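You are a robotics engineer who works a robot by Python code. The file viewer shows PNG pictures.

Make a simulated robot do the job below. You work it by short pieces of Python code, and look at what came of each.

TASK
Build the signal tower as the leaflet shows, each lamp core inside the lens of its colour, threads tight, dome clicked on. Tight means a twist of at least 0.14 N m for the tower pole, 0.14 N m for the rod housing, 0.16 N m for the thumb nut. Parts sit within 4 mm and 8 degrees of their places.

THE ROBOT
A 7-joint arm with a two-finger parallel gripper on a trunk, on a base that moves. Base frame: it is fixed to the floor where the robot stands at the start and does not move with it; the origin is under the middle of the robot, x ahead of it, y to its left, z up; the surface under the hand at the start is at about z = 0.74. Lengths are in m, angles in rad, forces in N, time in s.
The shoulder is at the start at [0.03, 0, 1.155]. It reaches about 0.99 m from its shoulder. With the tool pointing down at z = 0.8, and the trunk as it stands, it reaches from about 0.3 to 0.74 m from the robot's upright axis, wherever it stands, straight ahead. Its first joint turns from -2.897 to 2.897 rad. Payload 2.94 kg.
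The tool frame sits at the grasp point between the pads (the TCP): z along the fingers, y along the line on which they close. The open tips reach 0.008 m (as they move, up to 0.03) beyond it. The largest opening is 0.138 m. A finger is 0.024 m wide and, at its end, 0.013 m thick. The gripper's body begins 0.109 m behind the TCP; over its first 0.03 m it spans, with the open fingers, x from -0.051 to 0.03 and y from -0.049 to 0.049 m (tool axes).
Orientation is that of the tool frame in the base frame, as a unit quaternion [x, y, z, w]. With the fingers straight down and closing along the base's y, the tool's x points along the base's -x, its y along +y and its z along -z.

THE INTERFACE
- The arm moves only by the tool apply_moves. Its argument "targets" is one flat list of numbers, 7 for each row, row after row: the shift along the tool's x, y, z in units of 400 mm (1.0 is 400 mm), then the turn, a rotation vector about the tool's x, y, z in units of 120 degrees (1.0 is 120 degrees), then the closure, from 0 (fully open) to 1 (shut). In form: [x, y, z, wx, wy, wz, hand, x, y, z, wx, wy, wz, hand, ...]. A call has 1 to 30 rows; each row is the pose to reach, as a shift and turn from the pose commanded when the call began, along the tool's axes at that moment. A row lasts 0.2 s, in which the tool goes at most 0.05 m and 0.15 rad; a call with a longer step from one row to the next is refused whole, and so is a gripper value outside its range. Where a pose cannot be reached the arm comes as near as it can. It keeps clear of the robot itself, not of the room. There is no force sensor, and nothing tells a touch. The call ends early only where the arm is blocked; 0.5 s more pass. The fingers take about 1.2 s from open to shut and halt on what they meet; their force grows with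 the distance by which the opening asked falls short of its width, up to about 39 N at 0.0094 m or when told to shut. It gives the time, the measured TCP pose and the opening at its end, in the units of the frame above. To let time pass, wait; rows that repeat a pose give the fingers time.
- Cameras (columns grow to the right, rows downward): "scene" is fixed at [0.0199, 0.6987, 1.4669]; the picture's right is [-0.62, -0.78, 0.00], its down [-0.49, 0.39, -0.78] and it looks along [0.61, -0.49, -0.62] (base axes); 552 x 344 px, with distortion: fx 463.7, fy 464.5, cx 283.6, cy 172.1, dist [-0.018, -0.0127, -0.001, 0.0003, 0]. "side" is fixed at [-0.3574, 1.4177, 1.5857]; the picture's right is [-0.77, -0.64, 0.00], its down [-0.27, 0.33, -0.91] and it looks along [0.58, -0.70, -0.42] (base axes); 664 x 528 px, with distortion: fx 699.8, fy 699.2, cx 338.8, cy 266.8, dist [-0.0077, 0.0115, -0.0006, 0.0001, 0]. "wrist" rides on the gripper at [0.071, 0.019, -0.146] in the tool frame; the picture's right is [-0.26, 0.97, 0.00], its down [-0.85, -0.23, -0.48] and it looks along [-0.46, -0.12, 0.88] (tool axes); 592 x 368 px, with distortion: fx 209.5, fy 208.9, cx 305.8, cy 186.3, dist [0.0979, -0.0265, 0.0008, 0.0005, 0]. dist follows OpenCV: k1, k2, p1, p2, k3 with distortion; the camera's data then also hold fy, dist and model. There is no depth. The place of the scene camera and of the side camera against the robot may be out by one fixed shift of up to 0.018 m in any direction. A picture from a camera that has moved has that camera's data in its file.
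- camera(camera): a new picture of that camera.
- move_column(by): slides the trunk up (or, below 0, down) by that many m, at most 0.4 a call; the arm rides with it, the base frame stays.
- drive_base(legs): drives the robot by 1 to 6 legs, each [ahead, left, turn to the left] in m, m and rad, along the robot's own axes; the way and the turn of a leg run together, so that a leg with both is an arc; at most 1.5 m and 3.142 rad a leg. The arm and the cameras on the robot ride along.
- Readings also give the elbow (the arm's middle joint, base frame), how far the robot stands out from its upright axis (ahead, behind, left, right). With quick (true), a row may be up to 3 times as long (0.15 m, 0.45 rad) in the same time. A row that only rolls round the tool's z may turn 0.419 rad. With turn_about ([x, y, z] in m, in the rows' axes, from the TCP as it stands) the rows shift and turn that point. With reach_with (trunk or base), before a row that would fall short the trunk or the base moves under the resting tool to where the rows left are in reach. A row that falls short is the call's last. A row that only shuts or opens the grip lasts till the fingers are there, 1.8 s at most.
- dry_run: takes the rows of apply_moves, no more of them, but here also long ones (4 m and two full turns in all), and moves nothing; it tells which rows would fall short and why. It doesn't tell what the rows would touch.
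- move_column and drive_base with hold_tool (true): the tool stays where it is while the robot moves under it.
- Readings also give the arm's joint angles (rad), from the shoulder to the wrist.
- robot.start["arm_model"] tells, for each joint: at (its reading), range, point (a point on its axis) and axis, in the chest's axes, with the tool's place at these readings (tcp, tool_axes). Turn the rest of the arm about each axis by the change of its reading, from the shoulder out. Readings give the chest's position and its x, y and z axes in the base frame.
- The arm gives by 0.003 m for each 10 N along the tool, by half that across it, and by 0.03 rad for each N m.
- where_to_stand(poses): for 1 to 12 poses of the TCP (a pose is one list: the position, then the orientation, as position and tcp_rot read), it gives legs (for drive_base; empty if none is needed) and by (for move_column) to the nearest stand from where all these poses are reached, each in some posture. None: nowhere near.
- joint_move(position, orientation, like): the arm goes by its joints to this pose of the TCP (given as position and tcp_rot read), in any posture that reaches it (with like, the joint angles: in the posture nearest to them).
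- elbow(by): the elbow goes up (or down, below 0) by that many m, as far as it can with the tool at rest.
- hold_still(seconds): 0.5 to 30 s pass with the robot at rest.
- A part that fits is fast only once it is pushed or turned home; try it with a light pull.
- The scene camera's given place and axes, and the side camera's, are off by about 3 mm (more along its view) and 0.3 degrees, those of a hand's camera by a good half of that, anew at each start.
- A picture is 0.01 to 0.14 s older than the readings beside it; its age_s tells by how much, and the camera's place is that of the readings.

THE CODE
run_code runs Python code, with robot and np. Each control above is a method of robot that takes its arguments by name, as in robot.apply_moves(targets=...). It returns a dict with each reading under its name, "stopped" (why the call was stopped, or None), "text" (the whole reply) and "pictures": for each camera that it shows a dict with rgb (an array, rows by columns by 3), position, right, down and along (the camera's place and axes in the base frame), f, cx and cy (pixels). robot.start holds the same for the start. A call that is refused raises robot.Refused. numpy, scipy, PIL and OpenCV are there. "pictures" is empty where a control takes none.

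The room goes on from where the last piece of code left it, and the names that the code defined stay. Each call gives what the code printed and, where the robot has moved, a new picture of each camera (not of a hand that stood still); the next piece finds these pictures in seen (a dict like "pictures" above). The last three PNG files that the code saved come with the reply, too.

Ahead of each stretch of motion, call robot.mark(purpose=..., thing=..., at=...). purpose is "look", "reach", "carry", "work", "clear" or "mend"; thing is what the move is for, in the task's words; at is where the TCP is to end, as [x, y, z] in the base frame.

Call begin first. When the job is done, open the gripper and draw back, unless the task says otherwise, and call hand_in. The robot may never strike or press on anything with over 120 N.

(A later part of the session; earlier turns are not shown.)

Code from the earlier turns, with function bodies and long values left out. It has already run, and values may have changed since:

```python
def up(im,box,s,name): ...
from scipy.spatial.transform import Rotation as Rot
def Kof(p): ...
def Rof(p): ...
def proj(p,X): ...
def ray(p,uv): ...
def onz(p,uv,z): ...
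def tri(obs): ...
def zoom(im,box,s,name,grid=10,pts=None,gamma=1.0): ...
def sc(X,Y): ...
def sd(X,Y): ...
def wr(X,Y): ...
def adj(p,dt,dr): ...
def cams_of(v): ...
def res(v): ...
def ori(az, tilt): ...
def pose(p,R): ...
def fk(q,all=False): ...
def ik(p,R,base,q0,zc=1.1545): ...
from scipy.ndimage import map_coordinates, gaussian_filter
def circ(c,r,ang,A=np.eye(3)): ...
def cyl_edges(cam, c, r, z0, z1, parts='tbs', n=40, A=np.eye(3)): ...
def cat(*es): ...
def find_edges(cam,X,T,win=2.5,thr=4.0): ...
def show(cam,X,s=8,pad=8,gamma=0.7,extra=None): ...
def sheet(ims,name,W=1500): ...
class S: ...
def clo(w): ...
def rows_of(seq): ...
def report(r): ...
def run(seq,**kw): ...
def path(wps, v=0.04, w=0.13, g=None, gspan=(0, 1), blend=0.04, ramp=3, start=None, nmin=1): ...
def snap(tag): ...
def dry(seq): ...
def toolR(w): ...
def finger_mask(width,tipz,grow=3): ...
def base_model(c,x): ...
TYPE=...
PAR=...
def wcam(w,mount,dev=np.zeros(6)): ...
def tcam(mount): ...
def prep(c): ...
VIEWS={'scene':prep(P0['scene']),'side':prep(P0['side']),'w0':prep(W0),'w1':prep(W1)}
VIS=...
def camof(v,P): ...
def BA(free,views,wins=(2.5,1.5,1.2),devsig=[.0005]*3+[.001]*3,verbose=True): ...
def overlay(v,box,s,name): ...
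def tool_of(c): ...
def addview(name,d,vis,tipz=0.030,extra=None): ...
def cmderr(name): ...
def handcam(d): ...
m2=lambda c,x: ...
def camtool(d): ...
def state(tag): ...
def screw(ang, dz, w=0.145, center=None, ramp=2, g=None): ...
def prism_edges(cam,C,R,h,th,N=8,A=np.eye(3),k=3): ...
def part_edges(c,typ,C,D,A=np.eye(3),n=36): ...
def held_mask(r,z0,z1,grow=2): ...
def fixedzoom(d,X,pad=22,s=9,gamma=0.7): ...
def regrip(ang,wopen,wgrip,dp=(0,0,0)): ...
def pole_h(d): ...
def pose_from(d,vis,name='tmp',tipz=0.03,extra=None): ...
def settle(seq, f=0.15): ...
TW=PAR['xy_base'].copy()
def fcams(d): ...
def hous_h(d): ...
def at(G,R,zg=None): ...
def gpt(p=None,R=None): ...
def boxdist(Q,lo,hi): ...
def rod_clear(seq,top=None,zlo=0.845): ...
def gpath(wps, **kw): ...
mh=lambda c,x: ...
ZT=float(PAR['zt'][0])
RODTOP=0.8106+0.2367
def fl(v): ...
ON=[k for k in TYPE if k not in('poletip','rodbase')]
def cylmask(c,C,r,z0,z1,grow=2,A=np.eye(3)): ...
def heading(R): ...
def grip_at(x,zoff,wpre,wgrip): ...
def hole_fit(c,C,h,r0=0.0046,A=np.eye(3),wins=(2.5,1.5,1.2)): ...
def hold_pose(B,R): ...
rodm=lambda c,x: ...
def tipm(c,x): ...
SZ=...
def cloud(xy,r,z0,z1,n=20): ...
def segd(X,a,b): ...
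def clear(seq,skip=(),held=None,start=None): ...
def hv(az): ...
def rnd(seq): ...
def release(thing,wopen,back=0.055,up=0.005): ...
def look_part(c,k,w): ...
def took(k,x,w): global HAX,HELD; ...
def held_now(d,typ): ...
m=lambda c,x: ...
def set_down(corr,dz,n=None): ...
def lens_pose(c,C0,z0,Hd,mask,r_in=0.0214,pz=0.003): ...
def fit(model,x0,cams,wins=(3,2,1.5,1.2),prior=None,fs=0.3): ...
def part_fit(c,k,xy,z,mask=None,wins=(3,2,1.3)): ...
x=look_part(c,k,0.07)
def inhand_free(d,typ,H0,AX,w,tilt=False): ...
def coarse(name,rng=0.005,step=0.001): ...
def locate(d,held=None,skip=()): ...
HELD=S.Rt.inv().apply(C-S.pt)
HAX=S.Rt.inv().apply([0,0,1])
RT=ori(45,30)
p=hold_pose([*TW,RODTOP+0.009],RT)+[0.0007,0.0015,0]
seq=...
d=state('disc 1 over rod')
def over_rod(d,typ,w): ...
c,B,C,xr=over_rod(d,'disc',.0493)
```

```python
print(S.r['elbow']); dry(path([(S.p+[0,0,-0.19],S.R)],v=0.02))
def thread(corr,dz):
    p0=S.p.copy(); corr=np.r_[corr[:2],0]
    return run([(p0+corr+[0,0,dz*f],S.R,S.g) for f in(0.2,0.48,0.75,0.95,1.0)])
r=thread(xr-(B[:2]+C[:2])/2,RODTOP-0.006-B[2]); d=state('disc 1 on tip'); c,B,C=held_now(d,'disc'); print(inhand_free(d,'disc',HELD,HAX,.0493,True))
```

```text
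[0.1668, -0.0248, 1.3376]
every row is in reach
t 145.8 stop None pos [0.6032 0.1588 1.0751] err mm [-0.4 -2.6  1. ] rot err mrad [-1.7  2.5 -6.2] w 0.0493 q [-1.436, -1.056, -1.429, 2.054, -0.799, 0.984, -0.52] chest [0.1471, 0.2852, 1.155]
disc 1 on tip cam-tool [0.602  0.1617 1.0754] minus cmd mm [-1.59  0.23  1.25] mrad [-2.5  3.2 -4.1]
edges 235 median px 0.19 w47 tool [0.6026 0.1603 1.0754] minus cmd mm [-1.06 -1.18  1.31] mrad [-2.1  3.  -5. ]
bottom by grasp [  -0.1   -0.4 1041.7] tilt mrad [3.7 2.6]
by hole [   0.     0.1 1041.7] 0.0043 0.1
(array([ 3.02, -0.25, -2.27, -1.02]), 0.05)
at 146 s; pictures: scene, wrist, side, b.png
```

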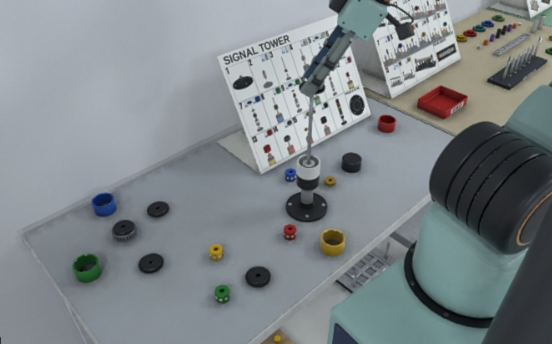

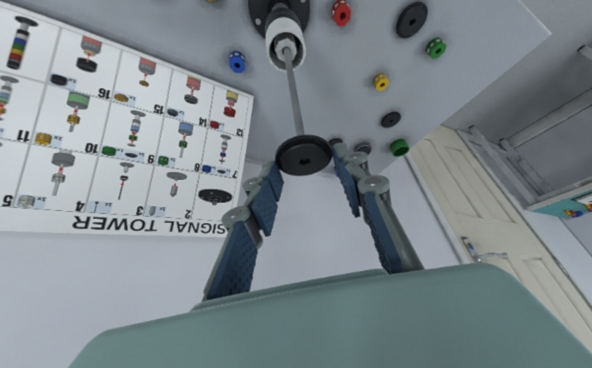

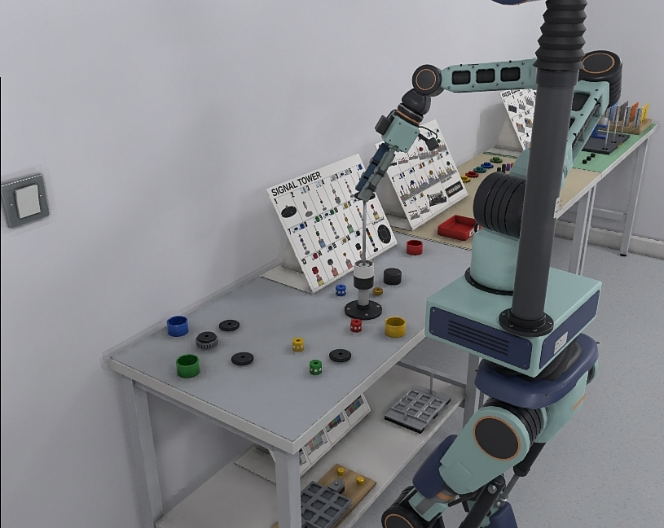

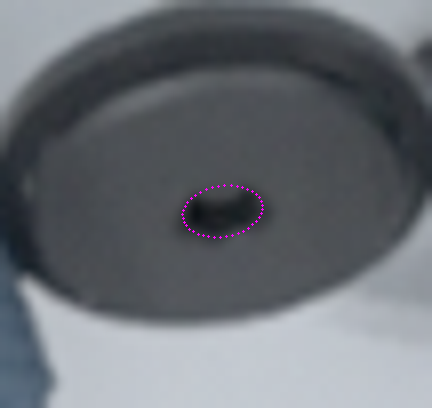

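```python
def slide(ztarget,B,dxy=(0,0),v=0.02):
    seq=settle(path([(S.p+[dxy[0],dxy[1],ztarget-B[2]],S.R)],v=v,ramp=4),0.1); return run(seq)
r=slide(0.8690,B,(0.0003,0.0006)); d=state('disc 1 down'); c,B,C=held_now(d,'disc'); print(inhand_free(d,'disc',HELD,HAX,.0493,True))
zoom(d['wrist']['rgb'],(245,85,370,215),8,'a.png',10,gamma=0.7)
```

```text
t 148.6 stop None pos [0.6022 0.1593 0.9018] err mm [-1.7 -2.7  0.4] rot err mrad [-2.8 -0.  -6.9] w 0.0493 q [-1.564, -1.185, -1.855, 2.155, -1.134, 0.644, -0.466] chest [0.1469, 0.2853, 1.1546]
disc 1 down cam-tool [0.6034 0.1609 0.9017] minus cmd mm [-0.55 -1.13  0.27] mrad [-3.7  0.6 -5.4]
edges 457 median px 0.19 w48 tool [0.6023 0.1598 0.9026] minus cmd mm [-1.59 -2.27  1.21] mrad [-2.2  0.1 -5.4]
bottom by grasp [ -0.2  -0.9 868.9] tilt mrad [0.8 2.7]
by hole [  1.    0.4 868.9] 0.0055 0.13
(array([ 2.79, -0.28, -2.18, -6.77]), 0.06)
at 149 s; pictures: scene, wrist, side, b.png, a.png
```

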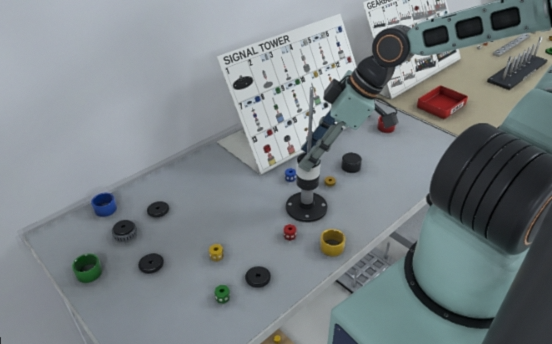

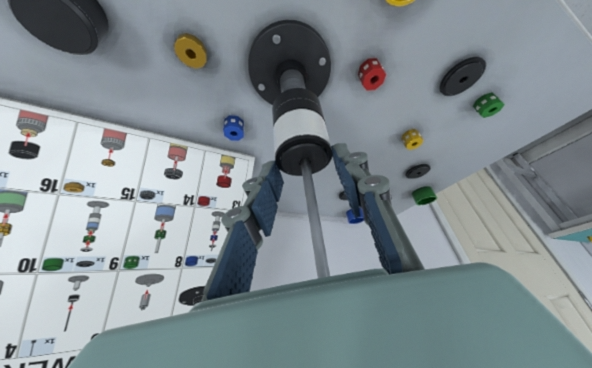

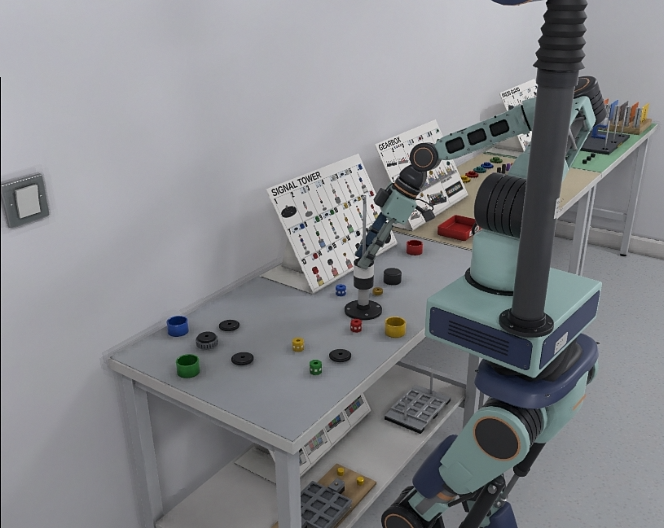

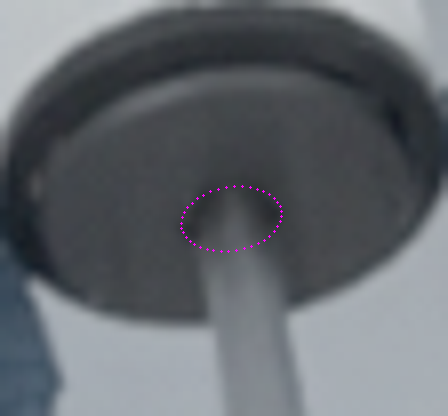

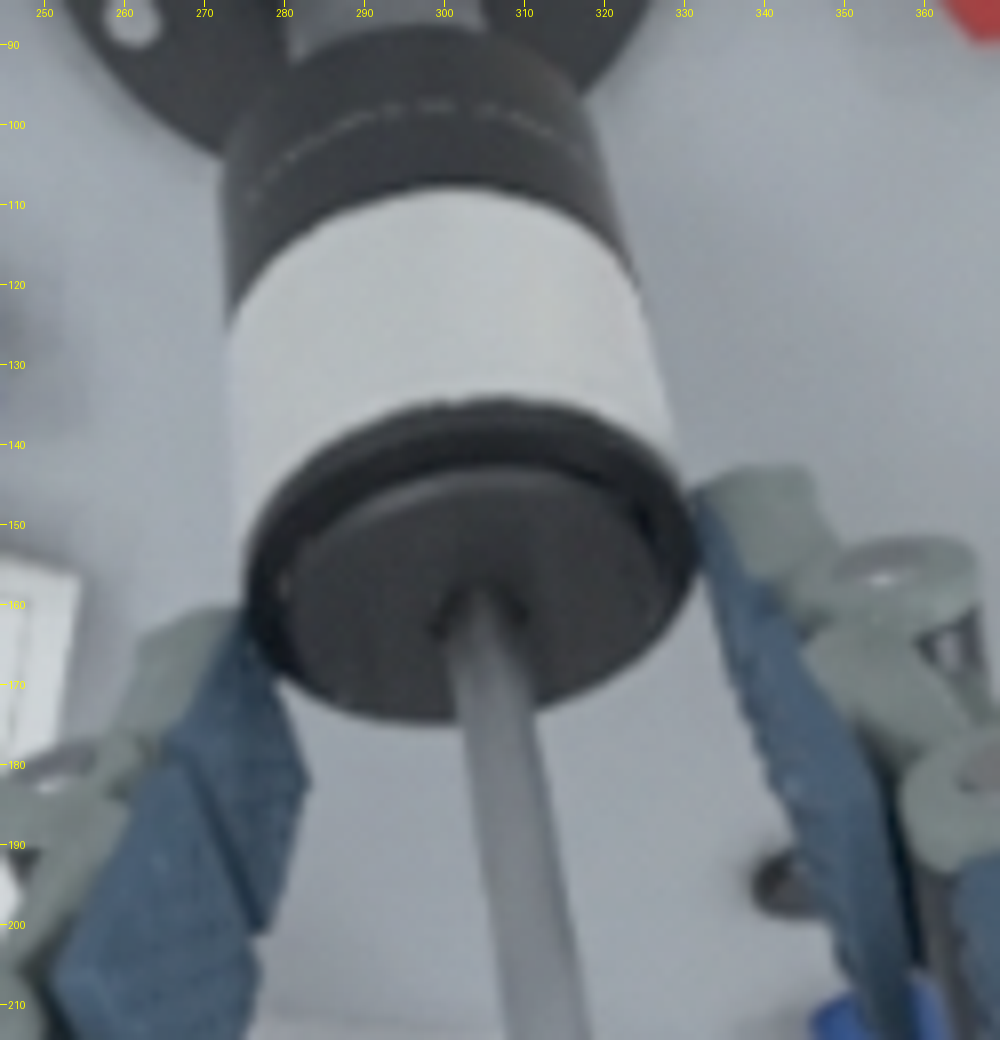

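```python
r=release('separator disc',0.064,back=0.055,up=0.004); d=state('disc 1 released'); S.top=0.877
def disc_height(d,z0,w):
    c=locate(d); cc=dict(c); cc['mask']=finger_mask(w,.03,1)
    for z in np.arange(z0+0.009,RODTOP,0.02): cc['mask']=cc['mask']|cylmask(c,[*TW,0],.0045,z,min(z+0.02,RODTOP),1)
    def m(c,x):
        A=Rot.from_rotvec([x[1],x[2],0]).as_matrix(); return cyl_edges(c,[*TW,x[0]],.0247,.003,.0071,'fb',80,A)
    x,inf=fit(m,[z0,0,0],[cc],wins=(2.5,1.5,1.2),prior=[.005,.05,.05]); print('disc bottom, tilt',x,round(inf['mad'],2),inf['sd'])
    for k in fcams(d):
        xx,inf=fit(lambda c,x: cyl_edges(c,[*TW,x[0]],.0247,.003,.0071,'fb',60),[z0],[k],wins=(2,1.5,1.2)); print('  fixed cam',xx,round(inf['mad'],2))
    sheet([show(c,m(c,x)[0],9,22,0.7)]+fixedzoom(d,[*TW,z0-0.01],24,9),'a.png',1700); return x
xd=disc_height(d,0.8673,.064)
k='bcore'; R=ori(66,30); G=np.r_[PAR['xy_'+k]+[0.001,0.0015],ZT+0.0235]
seq=settle(gpath([(np.array([0.63,0.07,0.86]),ori(58,30)),(G+[-0.008,-0.018,0.055],R),(G,R)],v=0.04,g=clo(0.044),gspan=(0.2,0.7),blend=0.03),0.1)
clear(seq,skip=[k]); dry(seq)
```

```text
t 150.1 stop None pos [0.5635 0.1199 0.9046] err mm [-1.5 -3.3 -0.8] rot err mrad [-1.  -1.   5.2] w 0.0642 q [-1.398, -1.218, -1.817, 2.173, -1.077, 0.721, -0.639] chest [0.1473, 0.2845, 1.1538]
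disc 1 released cam-tool [0.5645 0.1209 0.9064] minus cmd mm [-0.57 -2.23  0.96] mrad [-3.7 -2.   3.8]
edges 492 median px 0.21 w49 tool [0.5636 0.1198 0.9058] minus cmd mm [-1.45 -3.35  0.4 ] mrad [-1.5 -2.3  3.9]
disc bottom, tilt [ 0.8676 -0.0081  0.0141] 0.08 [0.0001 0.0038 0.0037]
  fixed cam [0.8684] 0.27
  fixed cam [0.8676] 0.1
rows 9 clear mm: [('tower', 'fing', np.float64(11.2), 1.7), ('parts', 'fing', np.float64(23.2), 9.0), ('leaflet', 'fing', np.float64(24.4), 9.0), ('rod', 'fing', np.float64(32.1), 1.7), ('rod', 'fore', np.float64(32.5), 9.0), ('tower', 'body', np.float64(33.8), 9.0)]
every row is in reach
at 150 s; pictures: scene, wrist, side, a.png
```

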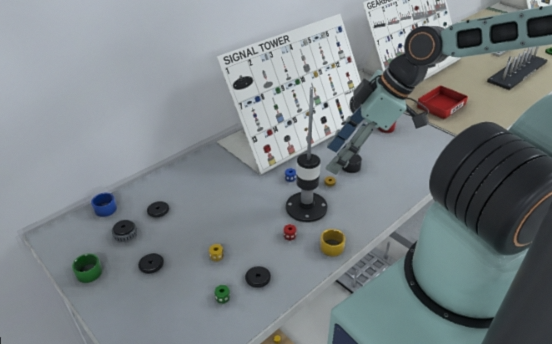

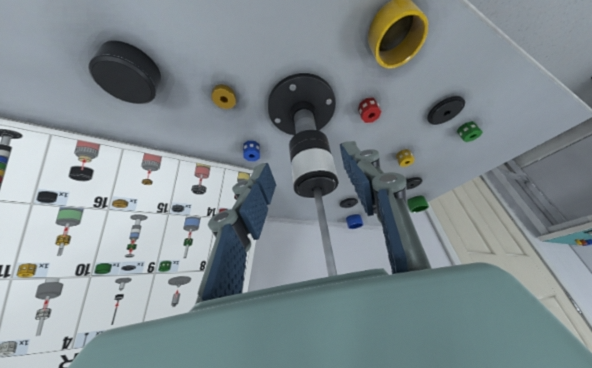

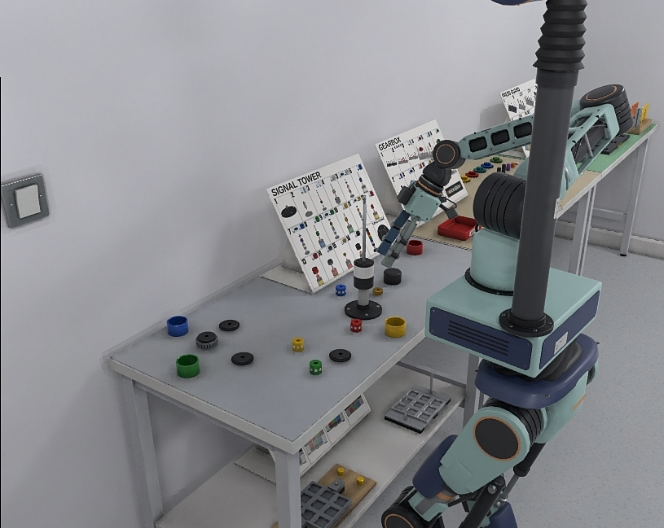

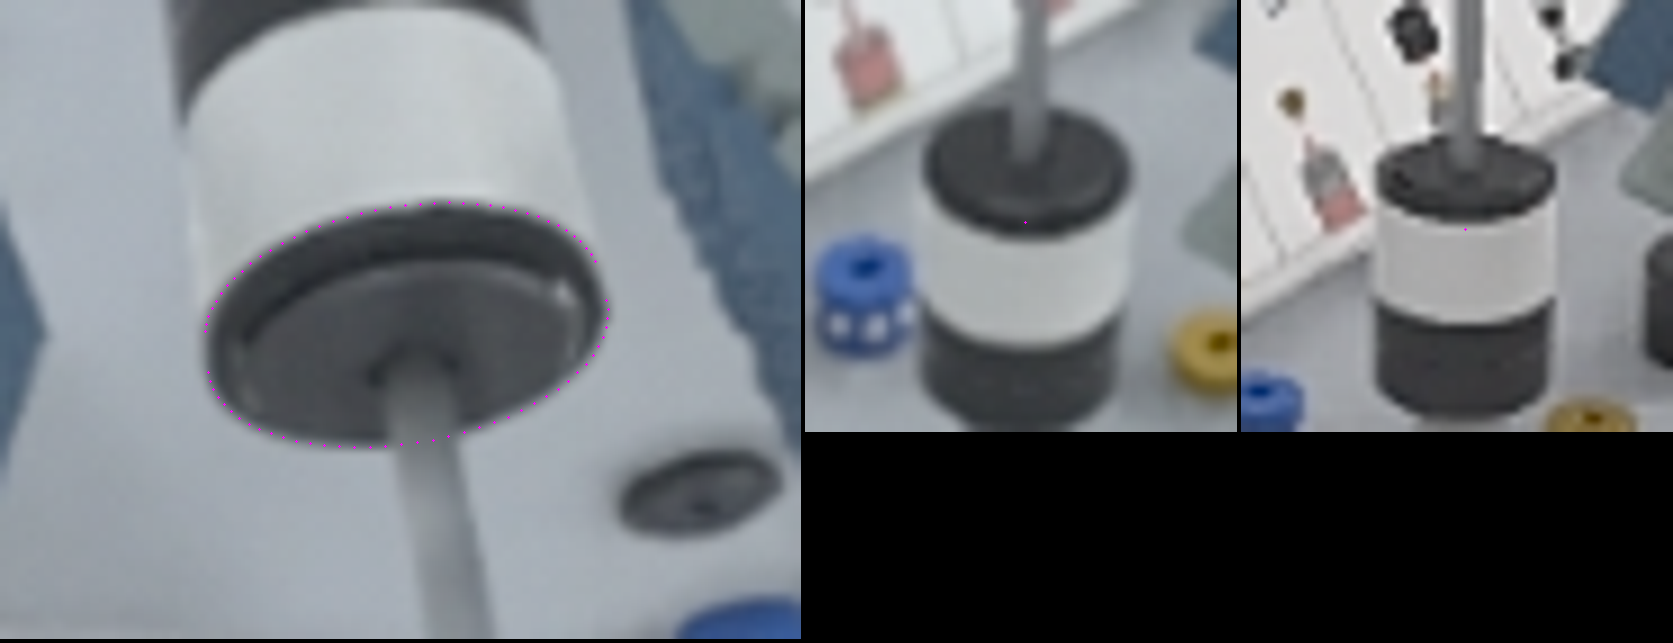

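```python
seq=settle(gpath([(np.array([0.585,0.075,0.885]),ori(52,30)),(np.array([0.66,0.07,0.845]),ori(62,30)),(G+[-0.008,-0.018,0.05],R),(G,R)],v=0.04,g=clo(0.044),gspan=(0.0,0.6),blend=0.03),0.1)
clear(seq,skip=[k]); dry(seq)
robot.mark(purpose='reach',thing='blue lamp core',at=fl(at(G,R)))
r=run(seq); d=state('at blue core'); c=locate(d); x=look_part(c,k,0.044); print(r['elbow'])
```

```text
rows 10 clear mm: [('tower', 'fing', np.float64(20.6), 1.0), ('parts', 'fing', np.float64(23.2), 10.0), ('leaflet', 'fing', np.float64(24.4), 10.0), ('rod', 'fore', np.float64(32.5), 10.0), ('tower', 'body', np.float64(33.8), 10.0)]
every row is in reach
t 152.3 stop None pos [0.7071 0.1206 0.7752] err mm [-0.7 -2.5  1.1] rot err mrad [-0.3  6.8  3.3] w 0.044 q [-1.998, -1.422, -2.157, 1.459, -0.712, 0.799, -1.342] chest [0.147, 0.2852, 1.153]
at blue core cam-tool [0.7077 0.1227 0.7755] minus cmd mm [-0.18 -0.35  1.42] mrad [-0.4  5.3  3.8]
edges 254 median px 0.21 w50 tool [0.7077 0.1207 0.7741] minus cmd mm [-0.13 -2.41  0.  ] mrad [0.6 5.6 2. ]
vs map mm [0.4 0. ] 0.17
part - G (fwd,left,up) mm [  0.7   0.7 -23.5]
[0.3507, -0.0312, 1.1893]
at 152 s; pictures: scene, wrist, side, b.png
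```

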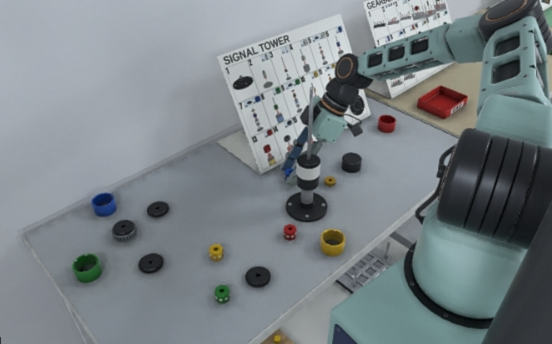

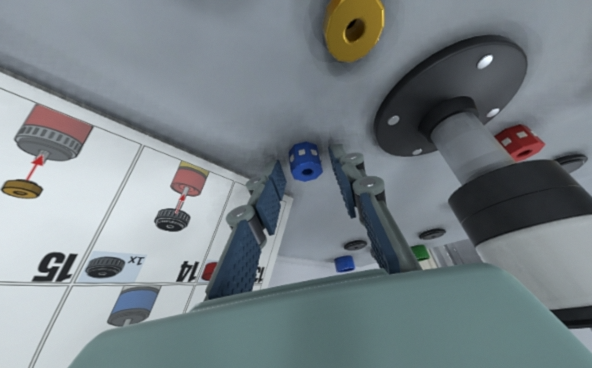

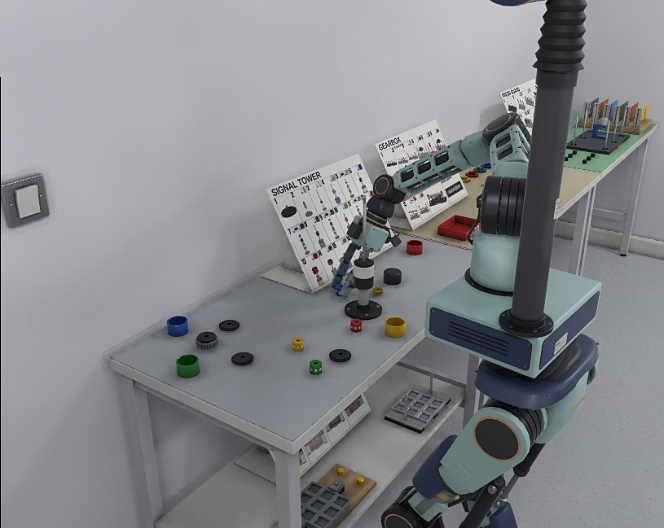

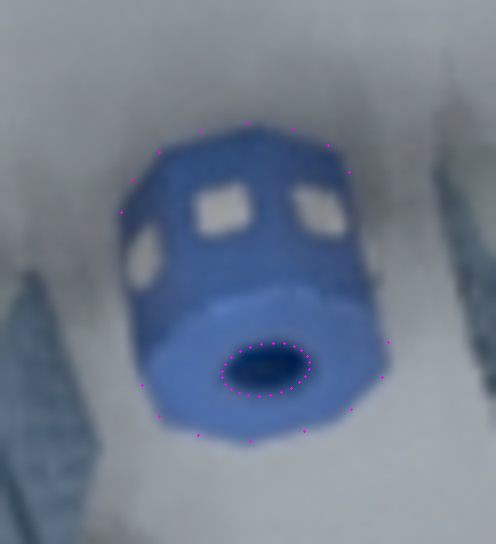

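```python
r=run([(S.p,S.R,clo(0.021))]); d=took(k,x,0.026)
RT=ori(-70,30); p=hold_pose([*TW,RODTOP+0.010],RT)+[0.001,0.0005,0]
seq=settle(path([(S.p+[0,-0.003,0.06],S.R),(hold_pose([0.69,0.125,RODTOP+0.0],ori(55,30)),ori(55,30)),(hold_pose([0.655,0.145,RODTOP+0.04],ori(10,30)),ori(10,30)),(p+[0,0,0.02],ori(-67,30)),(p,RT)],v=0.042,w=0.14,blend=0.03),0.1)
clear(seq,held=(.014,.023)); dry(seq)
print(np.round([np.r_[np.linalg.norm((q+R.apply(HELD))[:2]-TW),(q+R.apply(HELD))[2]-RODTOP] for q,R,g in seq],3).T)
ext=seq[1::2]+[seq[-1]]+[(p-[0,0,z],RT,S.g) for z in(0.05,0.1,0.15,0.19)]
ext+=[(p-[0.02,-0.055,0.19],RT,S.g),(at([0.72,0.35,0.88],ori(-40,30)),ori(-40,30),S.g),(at([0.8875,0.5305,0.82],ori(-10,30)),ori(-10,30),S.g),(at([0.8875,0.5305,0.763],ori(-10,30)),ori(-10,30),S.g)]
dry(ext); print(len(ext))
```

```text
t 153.1 stop None pos [0.707  0.1205 0.7753] err mm [-0.8 -2.6  1.2] rot err mrad [-4.7 -0.6  1. ] w 0.0255 q [-1.997, -1.417, -2.161, 1.47, -0.717, 0.785, -1.339] chest [0.147, 0.2852, 1.153]
bcore gripped cam-tool [0.7076 0.1224 0.7748] minus cmd mm [-0.2  -0.72  0.77] mrad [-6.5 -2.2  2.2]
edges 198 median px 0.17 w51 tool [0.7076 0.1203 0.7746] minus cmd mm [-0.24 -2.8   0.5 ] mrad [-6.6 -2.2  0.4]
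part - G (fwd,left,up) mm [  0.8   0.4 -24. ] r 0.0044 0.19
rows 26 clear mm: [('rod', 'held', np.float64(10.0), 26.0), ('rod', 'fing', np.float64(16.7), 26.0), ('parts', 'fing', np.float64(29.4), 0.0), ('leaflet', 'fing', np.float64(31.4), 0.0), ('rod', 'fore', np.float64(32.5), 0.0), ('tower', 'body', np.float64(33.8), 0.0)]
every row is in reach
[[ 0.11   0.11   0.109  0.106  0.103  0.1    0.097  0.094  0.087  0.08   0.073  0.066  0.059  0.052  0.047  0.042  0.037  0.032  0.027  0.022  0.016
   0.01   0.005  0.002  0.001  0.001]
 [-0.296 -0.269 -0.227 -0.186 -0.144 -0.103 -0.062 -0.02   0.006  0.013  0.02   0.027  0.034  0.039  0.039  0.038  0.037  0.036  0.035  0.034  0.033
   0.032  0.03   0.023  0.011  0.01 ]]
every row is in reach
22
at 153 s; pictures: scene, wrist, side, b.png
```

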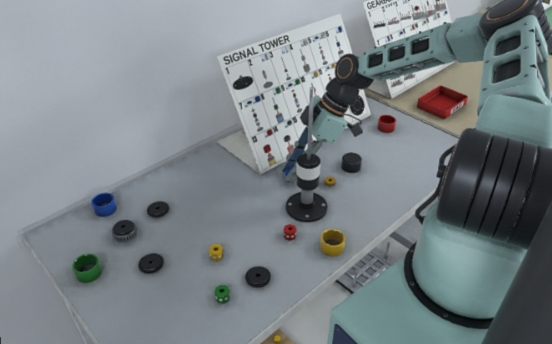

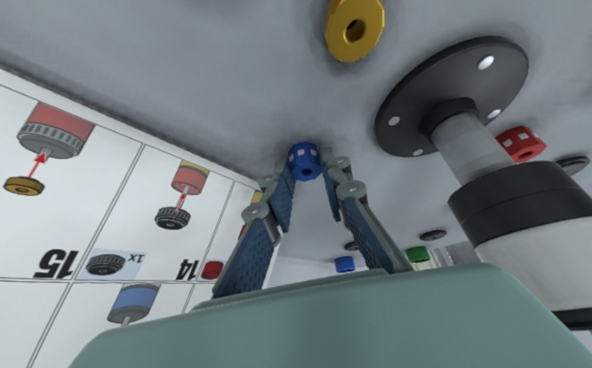

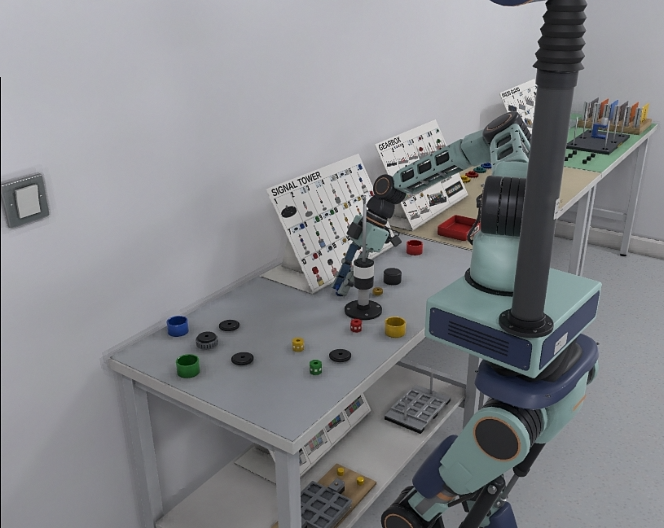

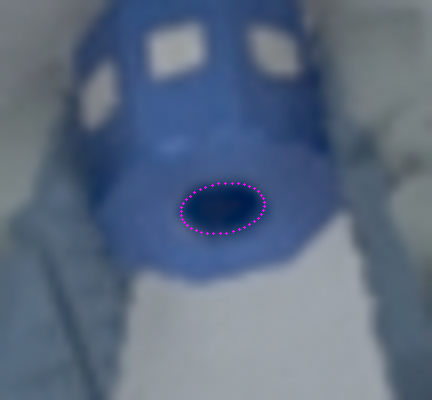

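```python
robot.mark(purpose='carry',thing='blue lamp core',at=fl(hold_pose([*TW,0.877],RT)))
r=run(seq); d=state('blue core over rod'); print(r['elbow']); c,B,C,xr=over_rod(d,'core',.0255)
overlay(S.v,(0,0,592,200),2.5,'c.png')
```

```text
t 158.7 stop None pos [0.6026 0.1711 1.0945] err mm [-1.8 -2.   0.2] rot err mrad [-2.8  3.1  4.5] w 0.0255 q [-0.801, 0.168, -0.824, 2.082, -0.515, 0.82, 1.539] chest [0.1455, 0.2848, 1.1528]
blue core over rod cam-tool [0.6048 0.1724 1.0949] minus cmd mm [ 0.41 -0.78  0.61] mrad [-3.5  1.2  6.4]
[0.2538, 0.3254, 1.5044]
edges 39 median px 0.12 w52 tool [0.6035 0.1729 1.0944] minus cmd mm [-0.93 -0.25  0.14] mrad [-3.   2.2  5.9]
bottom by grasp [   0.     0.2 1057.5] tilt mrad [-4.   6.2]
by hole [  -0.4    0.2 1057.5] 0.0046 0.16
rod [0.28 0.1 ] 0.18 56 free in-hand (array([  1.8 ,  -0.56,  -0.91, -15.46]), 0.17)
at 159 s; pictures: scene, wrist, side, b.png, a.png, c.png
```

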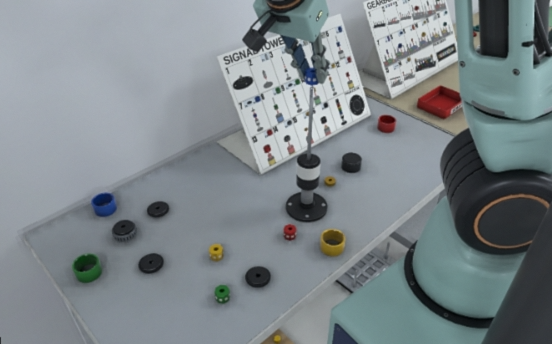

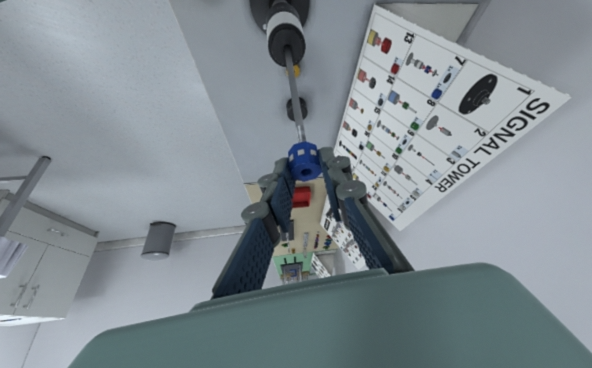

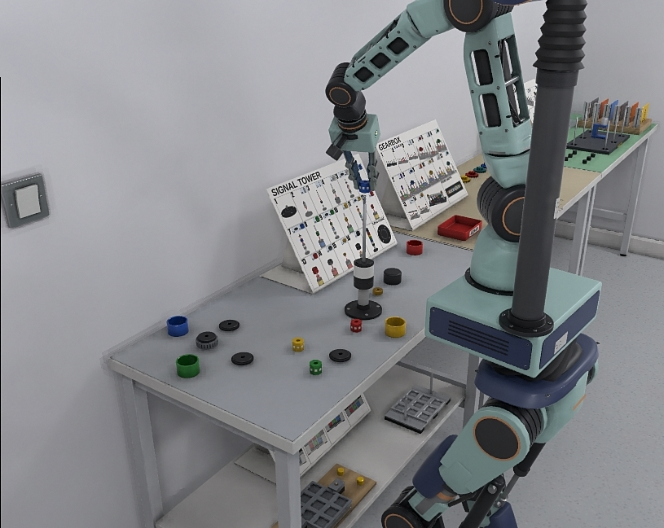

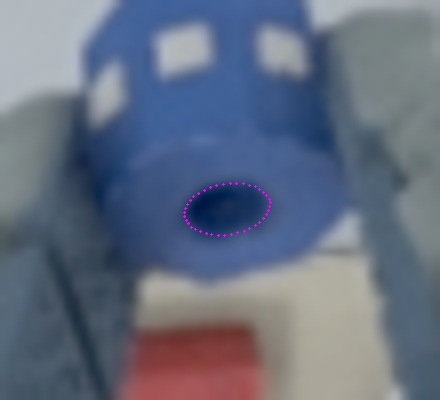

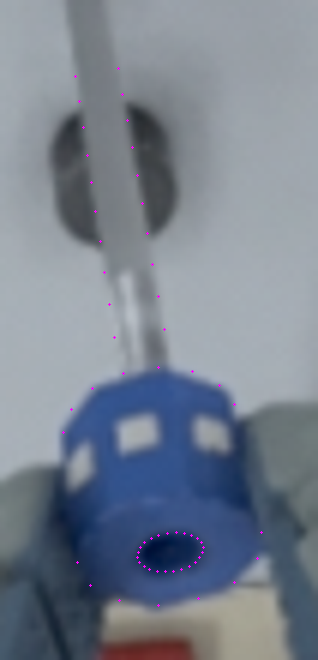

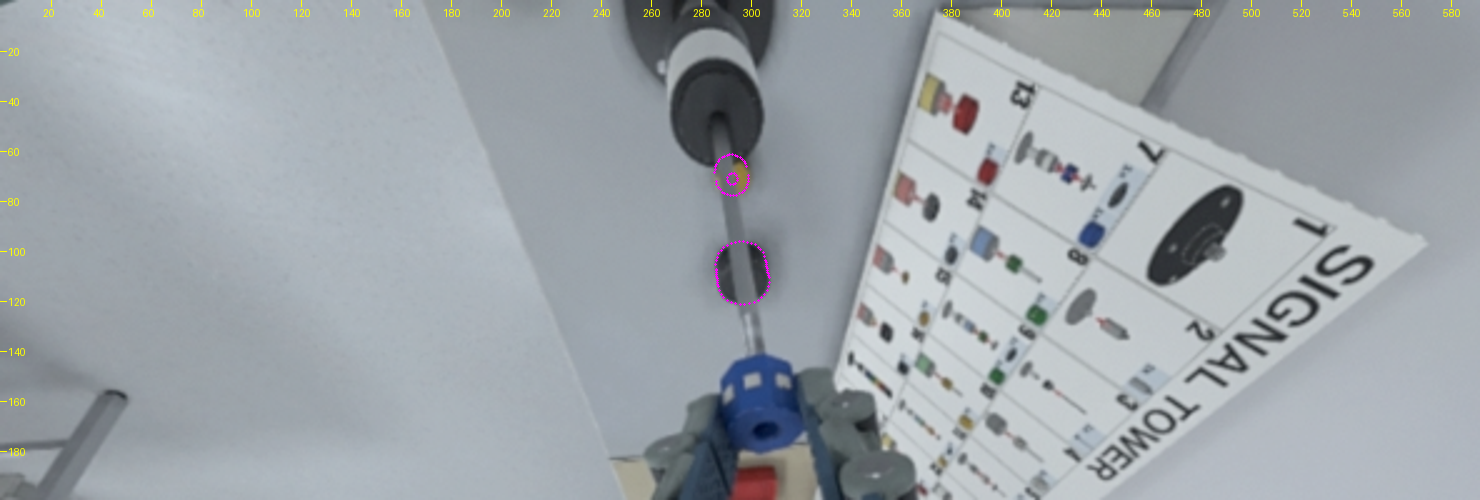

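```python
RINGS=[0.8403,0.8706]; TOPF=(0.0247,0.8747)
def tower_edges(c):
    es=[cyl_edges(c,[*TW,z],.0248,0,0,'b',30) for z in RINGS]+[cyl_edges(c,[*TW,TOPF[1]],TOPF[0],0,0,'f',50),cyl_edges(c,[*TW,0],.0248,0.812,TOPF[1],'s',50)]
    return cat(*es)
def refine(d,typ=None,w=None,show_=None):
    name=S.v; c=camof(name,PAR); pt,Rt=tool_of(c); w=d['r']['gripper_width']
    mk=finger_mask(w,.03,2)
    if typ: mk=mk|cylmask(c,pt+Rt.apply(HELD),SZ[typ][0]+.002,0,SZ[typ][1])
    mr=mk.copy()
    for z in np.arange(S.top,RODTOP,0.02): mr|=cylmask(c,[*TW,0],.005,z,min(z+0.02,RODTOP))
    sets=[(cat(*[part_edges(c,TYPE[k],[*PAR['xy_'+k],ZT],PAR[TYPE[k]]) for k in VIS[name]]),c['mask'])] if VIS[name] else []
    sets+=[(tower_edges(c),mr),(cyl_edges(c,[*TW,0],.004,S.top+.03,RODTOP-.003,'s',100),mk)]
    x=PAR[name].copy(); Pw=(0.5/np.array([.0015]*3+[.002]*3))**2
    for win in(2,1.5,1.2):
        c=wcam(VIEWS[name],PAR['mount'],x); Xs=[];Ms=[];Ns=[];Ws=[]
        for (X,T),msk in sets:
            m_,n_,w_=find_edges(dict(c,mask=msk),X,T,win); Xs.append(X);Ms.append(m_);Ns.append(n_);Ws.append(w_)
        X,M_,N_,W_=np.vstack(Xs),np.vstack(Ms),np.vstack(Ns),np.concatenate(Ws)
        f=lambda x: ((proj(wcam(VIEWS[name],PAR['mount'],x),X)-M_)*N_).sum(1)*W_
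        for it in range(4):
            r=f(x); J=np.array([(f(x+1e-6*e)-r)/1e-6 for e in np.eye(6)]).T; wt=1/(1+(r/0.4)**2)
            H=J.T@(J*wt[:,None])+np.diag(Pw); x=x-np.linalg.solve(H,J.T@(r*wt)+Pw*x)
    PAR[name]=x; print('refined: n',int((W_>0).sum()),'med',round(float(np.median(np.abs(r[W_>0]))),2),end=' '); S.pt,S.Rt=cmderr(name); c=camof(name,PAR)
    if show_: show(c,X[W_>0],5,10,0.7).save(show_)
    return c
c=refine(d,'core',show_='a.png')
B=S.pt+S.Rt.apply(HELD); C,rr,mad,im=hole_fit(c,B,.023); print(np.round((B-np.r_[TW,RODTOP])*1e3,1),np.round((C-np.r_[TW,RODTOP])*1e3,1))
ims=[]
for kk in fcams(d):
    Hs=np.array(kk['right']); m=lambda c,x: prism_edges(c,C+x[0]*Hs+[0,0,x[1]],.0139,.023,np.deg2rad(-70+22.5),k=5)
    xx,inf=fit(m,[0,0],[kk],wins=(1.5,1.2),prior=[.002,.002]); print('fixed: right,up',np.round(xx*1e3,1),round(inf['mad'],2)); ims.append(show(kk,np.vstack([m(kk,[0,0])[0],cyl_edges(kk,[*TW,RODTOP],.004,-.03,0,'s')[0]]),16,6))
sheet(ims,'b.png')
```

```text
refined: n 159 med 0.18 w52 tool [0.603  0.1736 1.0947] minus cmd mm [-1.43  0.43  0.41] mrad [-3.6  2.   7.1]
[-0.5  0.8 10.4] [-0.9  0.9 10.4]
fixed: right,up [-0.4  1.5] 0.23
fixed: right,up [-0.8  0.5] 0.19
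at 159 s; pictures: a.png, b.png
```

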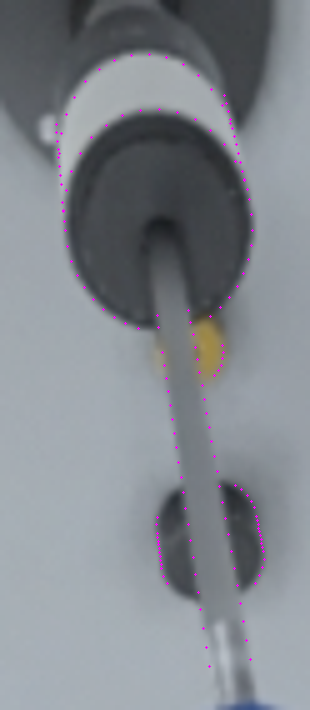

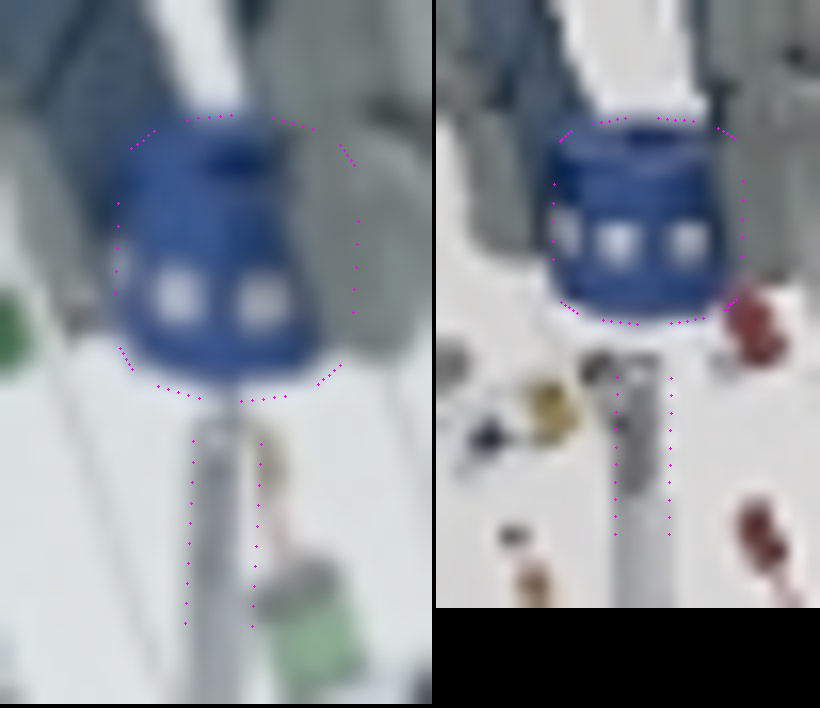

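```python
def held_now(d,typ):
    sz=SZ[typ]; pt,Rt=camtool(d); c=locate(d,held=(pt+Rt.apply(HELD),sz[0],sz[1])); c=refine(d,typ); B=S.pt+S.Rt.apply(HELD)
    print('bottom by grasp',np.round((B-np.r_[TW,0])*1e3,1),'tilt mrad',np.round(S.Rt.apply(HAX)[:2]*1e3,1))
    if typ=='lens': C,rr,mad,im=hole_fit(c,B,0.030,0.0214)
    elif typ=='dome': return c,B,B
    else: C,rr,mad,im=hole_fit(c,B,dict(core=.023,disc=.0095,buz=.025,nut=.0138)[typ])
    print('by hole',np.round((C-np.r_[TW,0])*1e3,1),round(rr,4),round(mad,2)); im.save('b.png'); return c,B,C
r=thread([0.0007,-0.0007],RODTOP-0.0065-B[2]); d=state('blue core on tip'); c,B,C=held_now(d,'core')
```

```text
t 160.0 stop None pos [0.604 0.17  1.077] err mm [-1.1 -2.4 -0.3] rot err mrad [-2.5  1.6 -0.9] w 0.0255 q [-0.784, 0.208, -0.819, 2.1, -0.497, 0.771, 1.55] chest [0.1454, 0.2848, 1.1528]
blue core on tip cam-tool [0.6052 0.1709 1.0789] minus cmd mm [ 0.02 -1.57  1.61] mrad [-2.7  2.5 -2.5]
edges 46 median px 0.15 w53 tool [0.6042 0.1723 1.0782] minus cmd mm [-0.95 -0.16  0.9 ] mrad [-1.9  3.3 -2.4]
refined: n 158 med 0.2 w53 tool [0.6039 0.1722 1.0782] minus cmd mm [-1.24 -0.21  0.85] mrad [-2.3  2.8 -1.7]
bottom by grasp [   0.3   -0.5 1041.2] tilt mrad [-3.3  5.5]
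by hole [  -0.1   -0.4 1041.2] 0.0046 0.12
at 160 s; pictures: scene, wrist, side, b.png
```

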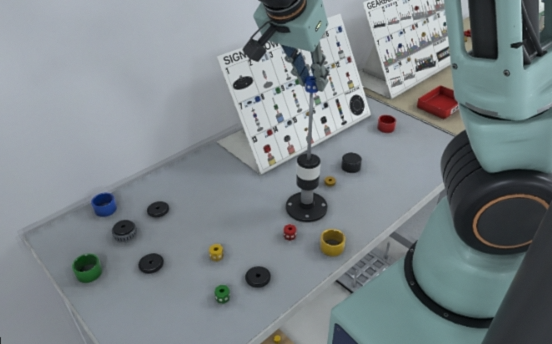

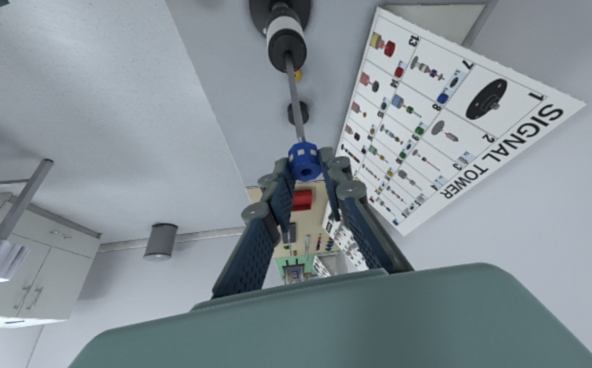

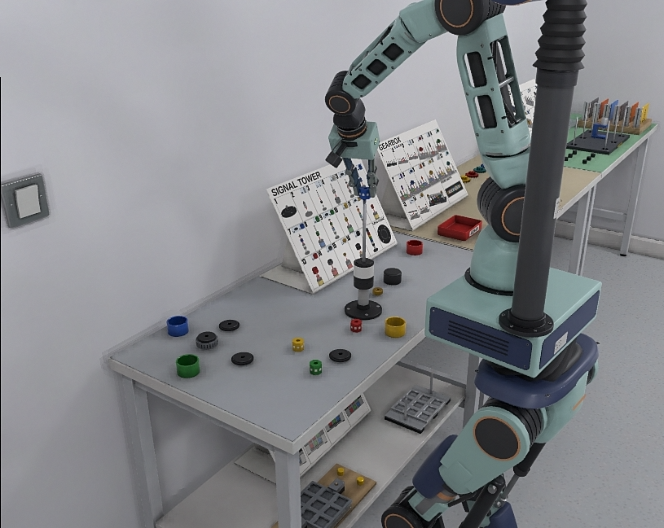

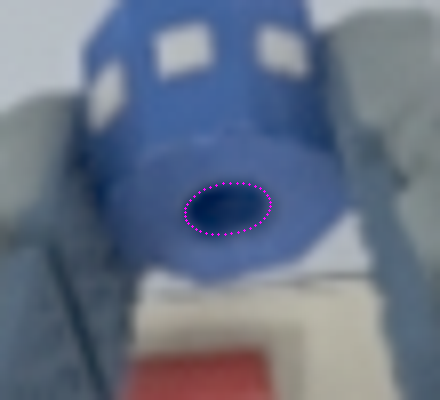

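```python
r=slide(0.8778,B,(0.0003,0.0002)); d=state('blue core down'); c,B,C=held_now(d,'core')
assert abs(B[2]-0.8775)<0.002
r=release('blue lamp core',0.045); d=state('blue core released'); S.core=1
zoom(d['wrist']['rgb'],(250,110,370,250),7,'a.png',10,gamma=0.7)
k='blens'; R=ori(-15,30); G=np.r_[PAR['xy_'+k]+[0.0005,0.0005],ZT+0.0255]
seq=settle(gpath([(np.array([0.64,0.30,0.89]),ori(-58,30)),(G+[-0.03,0.0,0.065],R),(G,R)],v=0.045,g=clo(0.07),gspan=(0.2,0.7),blend=0.035),0.1)
clear(seq,skip=[k]); dry(seq)
```

```text
t 162.8 stop None pos [0.6043 0.1692 0.9137] err mm [-1.1 -3.4 -0.2] rot err mrad [-4.  2. -4.] w 0.0255 q [-0.66, 0.637, -0.723, 2.206, -0.354, 0.297, 1.63] chest [0.1453, 0.2849, 1.153]
blue core down cam-tool [0.6052 0.1707 0.9141] minus cmd mm [-0.24 -1.92  0.22] mrad [-2.   3.2 -3.2]
edges 151 median px 0.17 w54 tool [0.6039 0.1718 0.9141] minus cmd mm [-1.5  -0.85  0.17] mrad [-1.6  3.5 -2.8]
refined: n 230 med 0.17 w54 tool [0.6038 0.1717 0.9143] minus cmd mm [-1.63 -0.96  0.39] mrad [-0.4  2.7 -2.4]
bottom by grasp [  0.3  -1.  877.3] tilt mrad [-3.4  3.6]
by hole [  0.2  -1.5 877.3] 0.0056 0.08
t 164.3 stop None pos [0.5853 0.2207 0.9191] err mm [-1.3 -3.6  0.2] rot err mrad [-4.  2. -4.] w 0.0451 q [-0.845, 0.613, -0.763, 2.251, -0.328, 0.356, 1.723] chest [0.1455, 0.2847, 1.153]
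blue core released cam-tool [0.5853 0.2224 0.9204] minus cmd mm [-1.28 -1.97  1.52] mrad [-2.4  1.2 -4.2]
rows 14 clear mm: [('wall', 'fing', np.float64(19.9), 14.0), ('tower', 'fing', np.float64(27.4), 0.0)]
every row is in reach
at 164 s; pictures: scene, wrist, side, b.png, a.png
```

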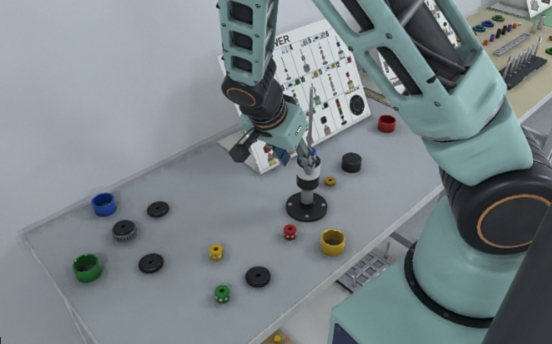

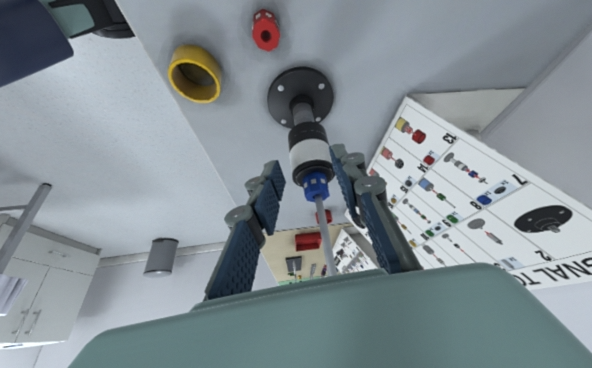

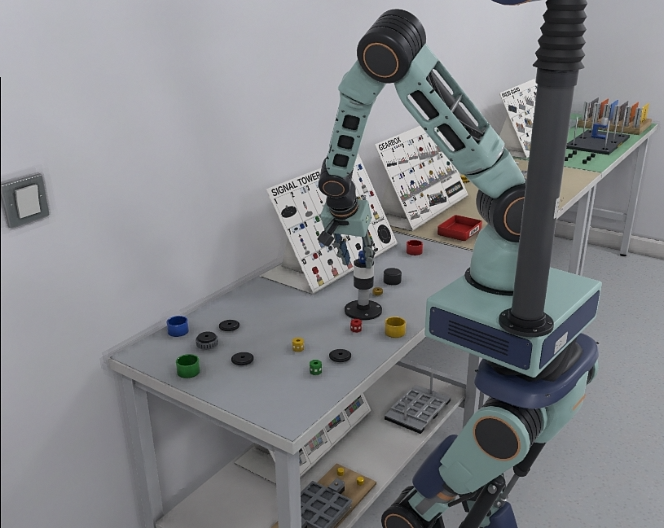

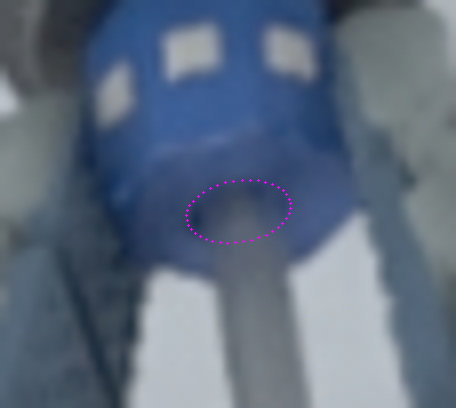

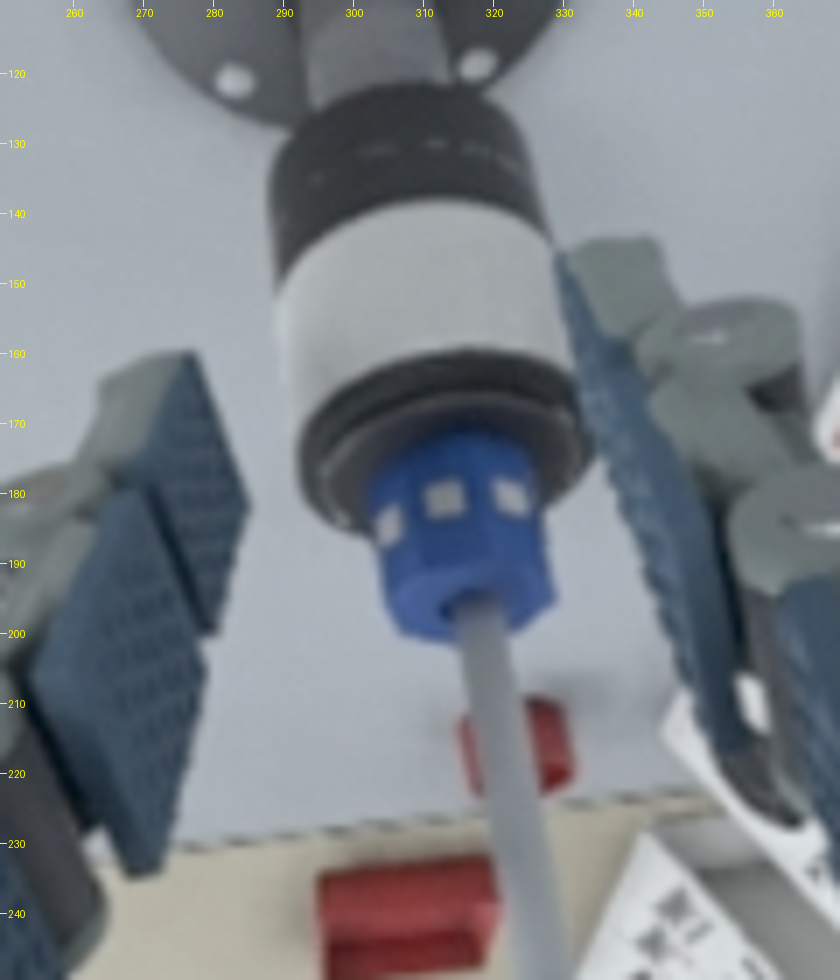

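```python
robot.mark(purpose='reach',thing='blue lens',at=fl(at(G,R)))
r=run(seq); d=state('at blue lens'); c=locate(d); x=look_part(c,k,0.07)
```

```text
t 167.6 stop None pos [0.8774 0.5292 0.7753] err mm [-3.4 -3.7 -0.8] rot err mrad [-1.  -0.5  2.1] w 0.0692 q [-0.543, 1.286, -0.166, 1.035, -0.443, 0.485, 1.141] chest [0.1474, 0.2842, 1.154]
at blue lens cam-tool [0.878  0.5306 0.777 ] minus cmd mm [-2.73 -2.29  0.94] mrad [-1.9  4.2  2. ]
edges 144 median px 0.3 w55 tool [0.8781 0.5324 0.7762] minus cmd mm [-2.71 -0.53  0.13] mrad [0.2 3.1 0.5]
vs map mm [0.2 0.2] 0.32
part - G (fwd,left,up) mm [  2.3   0.8 -25.6]
at 168 s; pictures: scene, wrist, side, b.png
```

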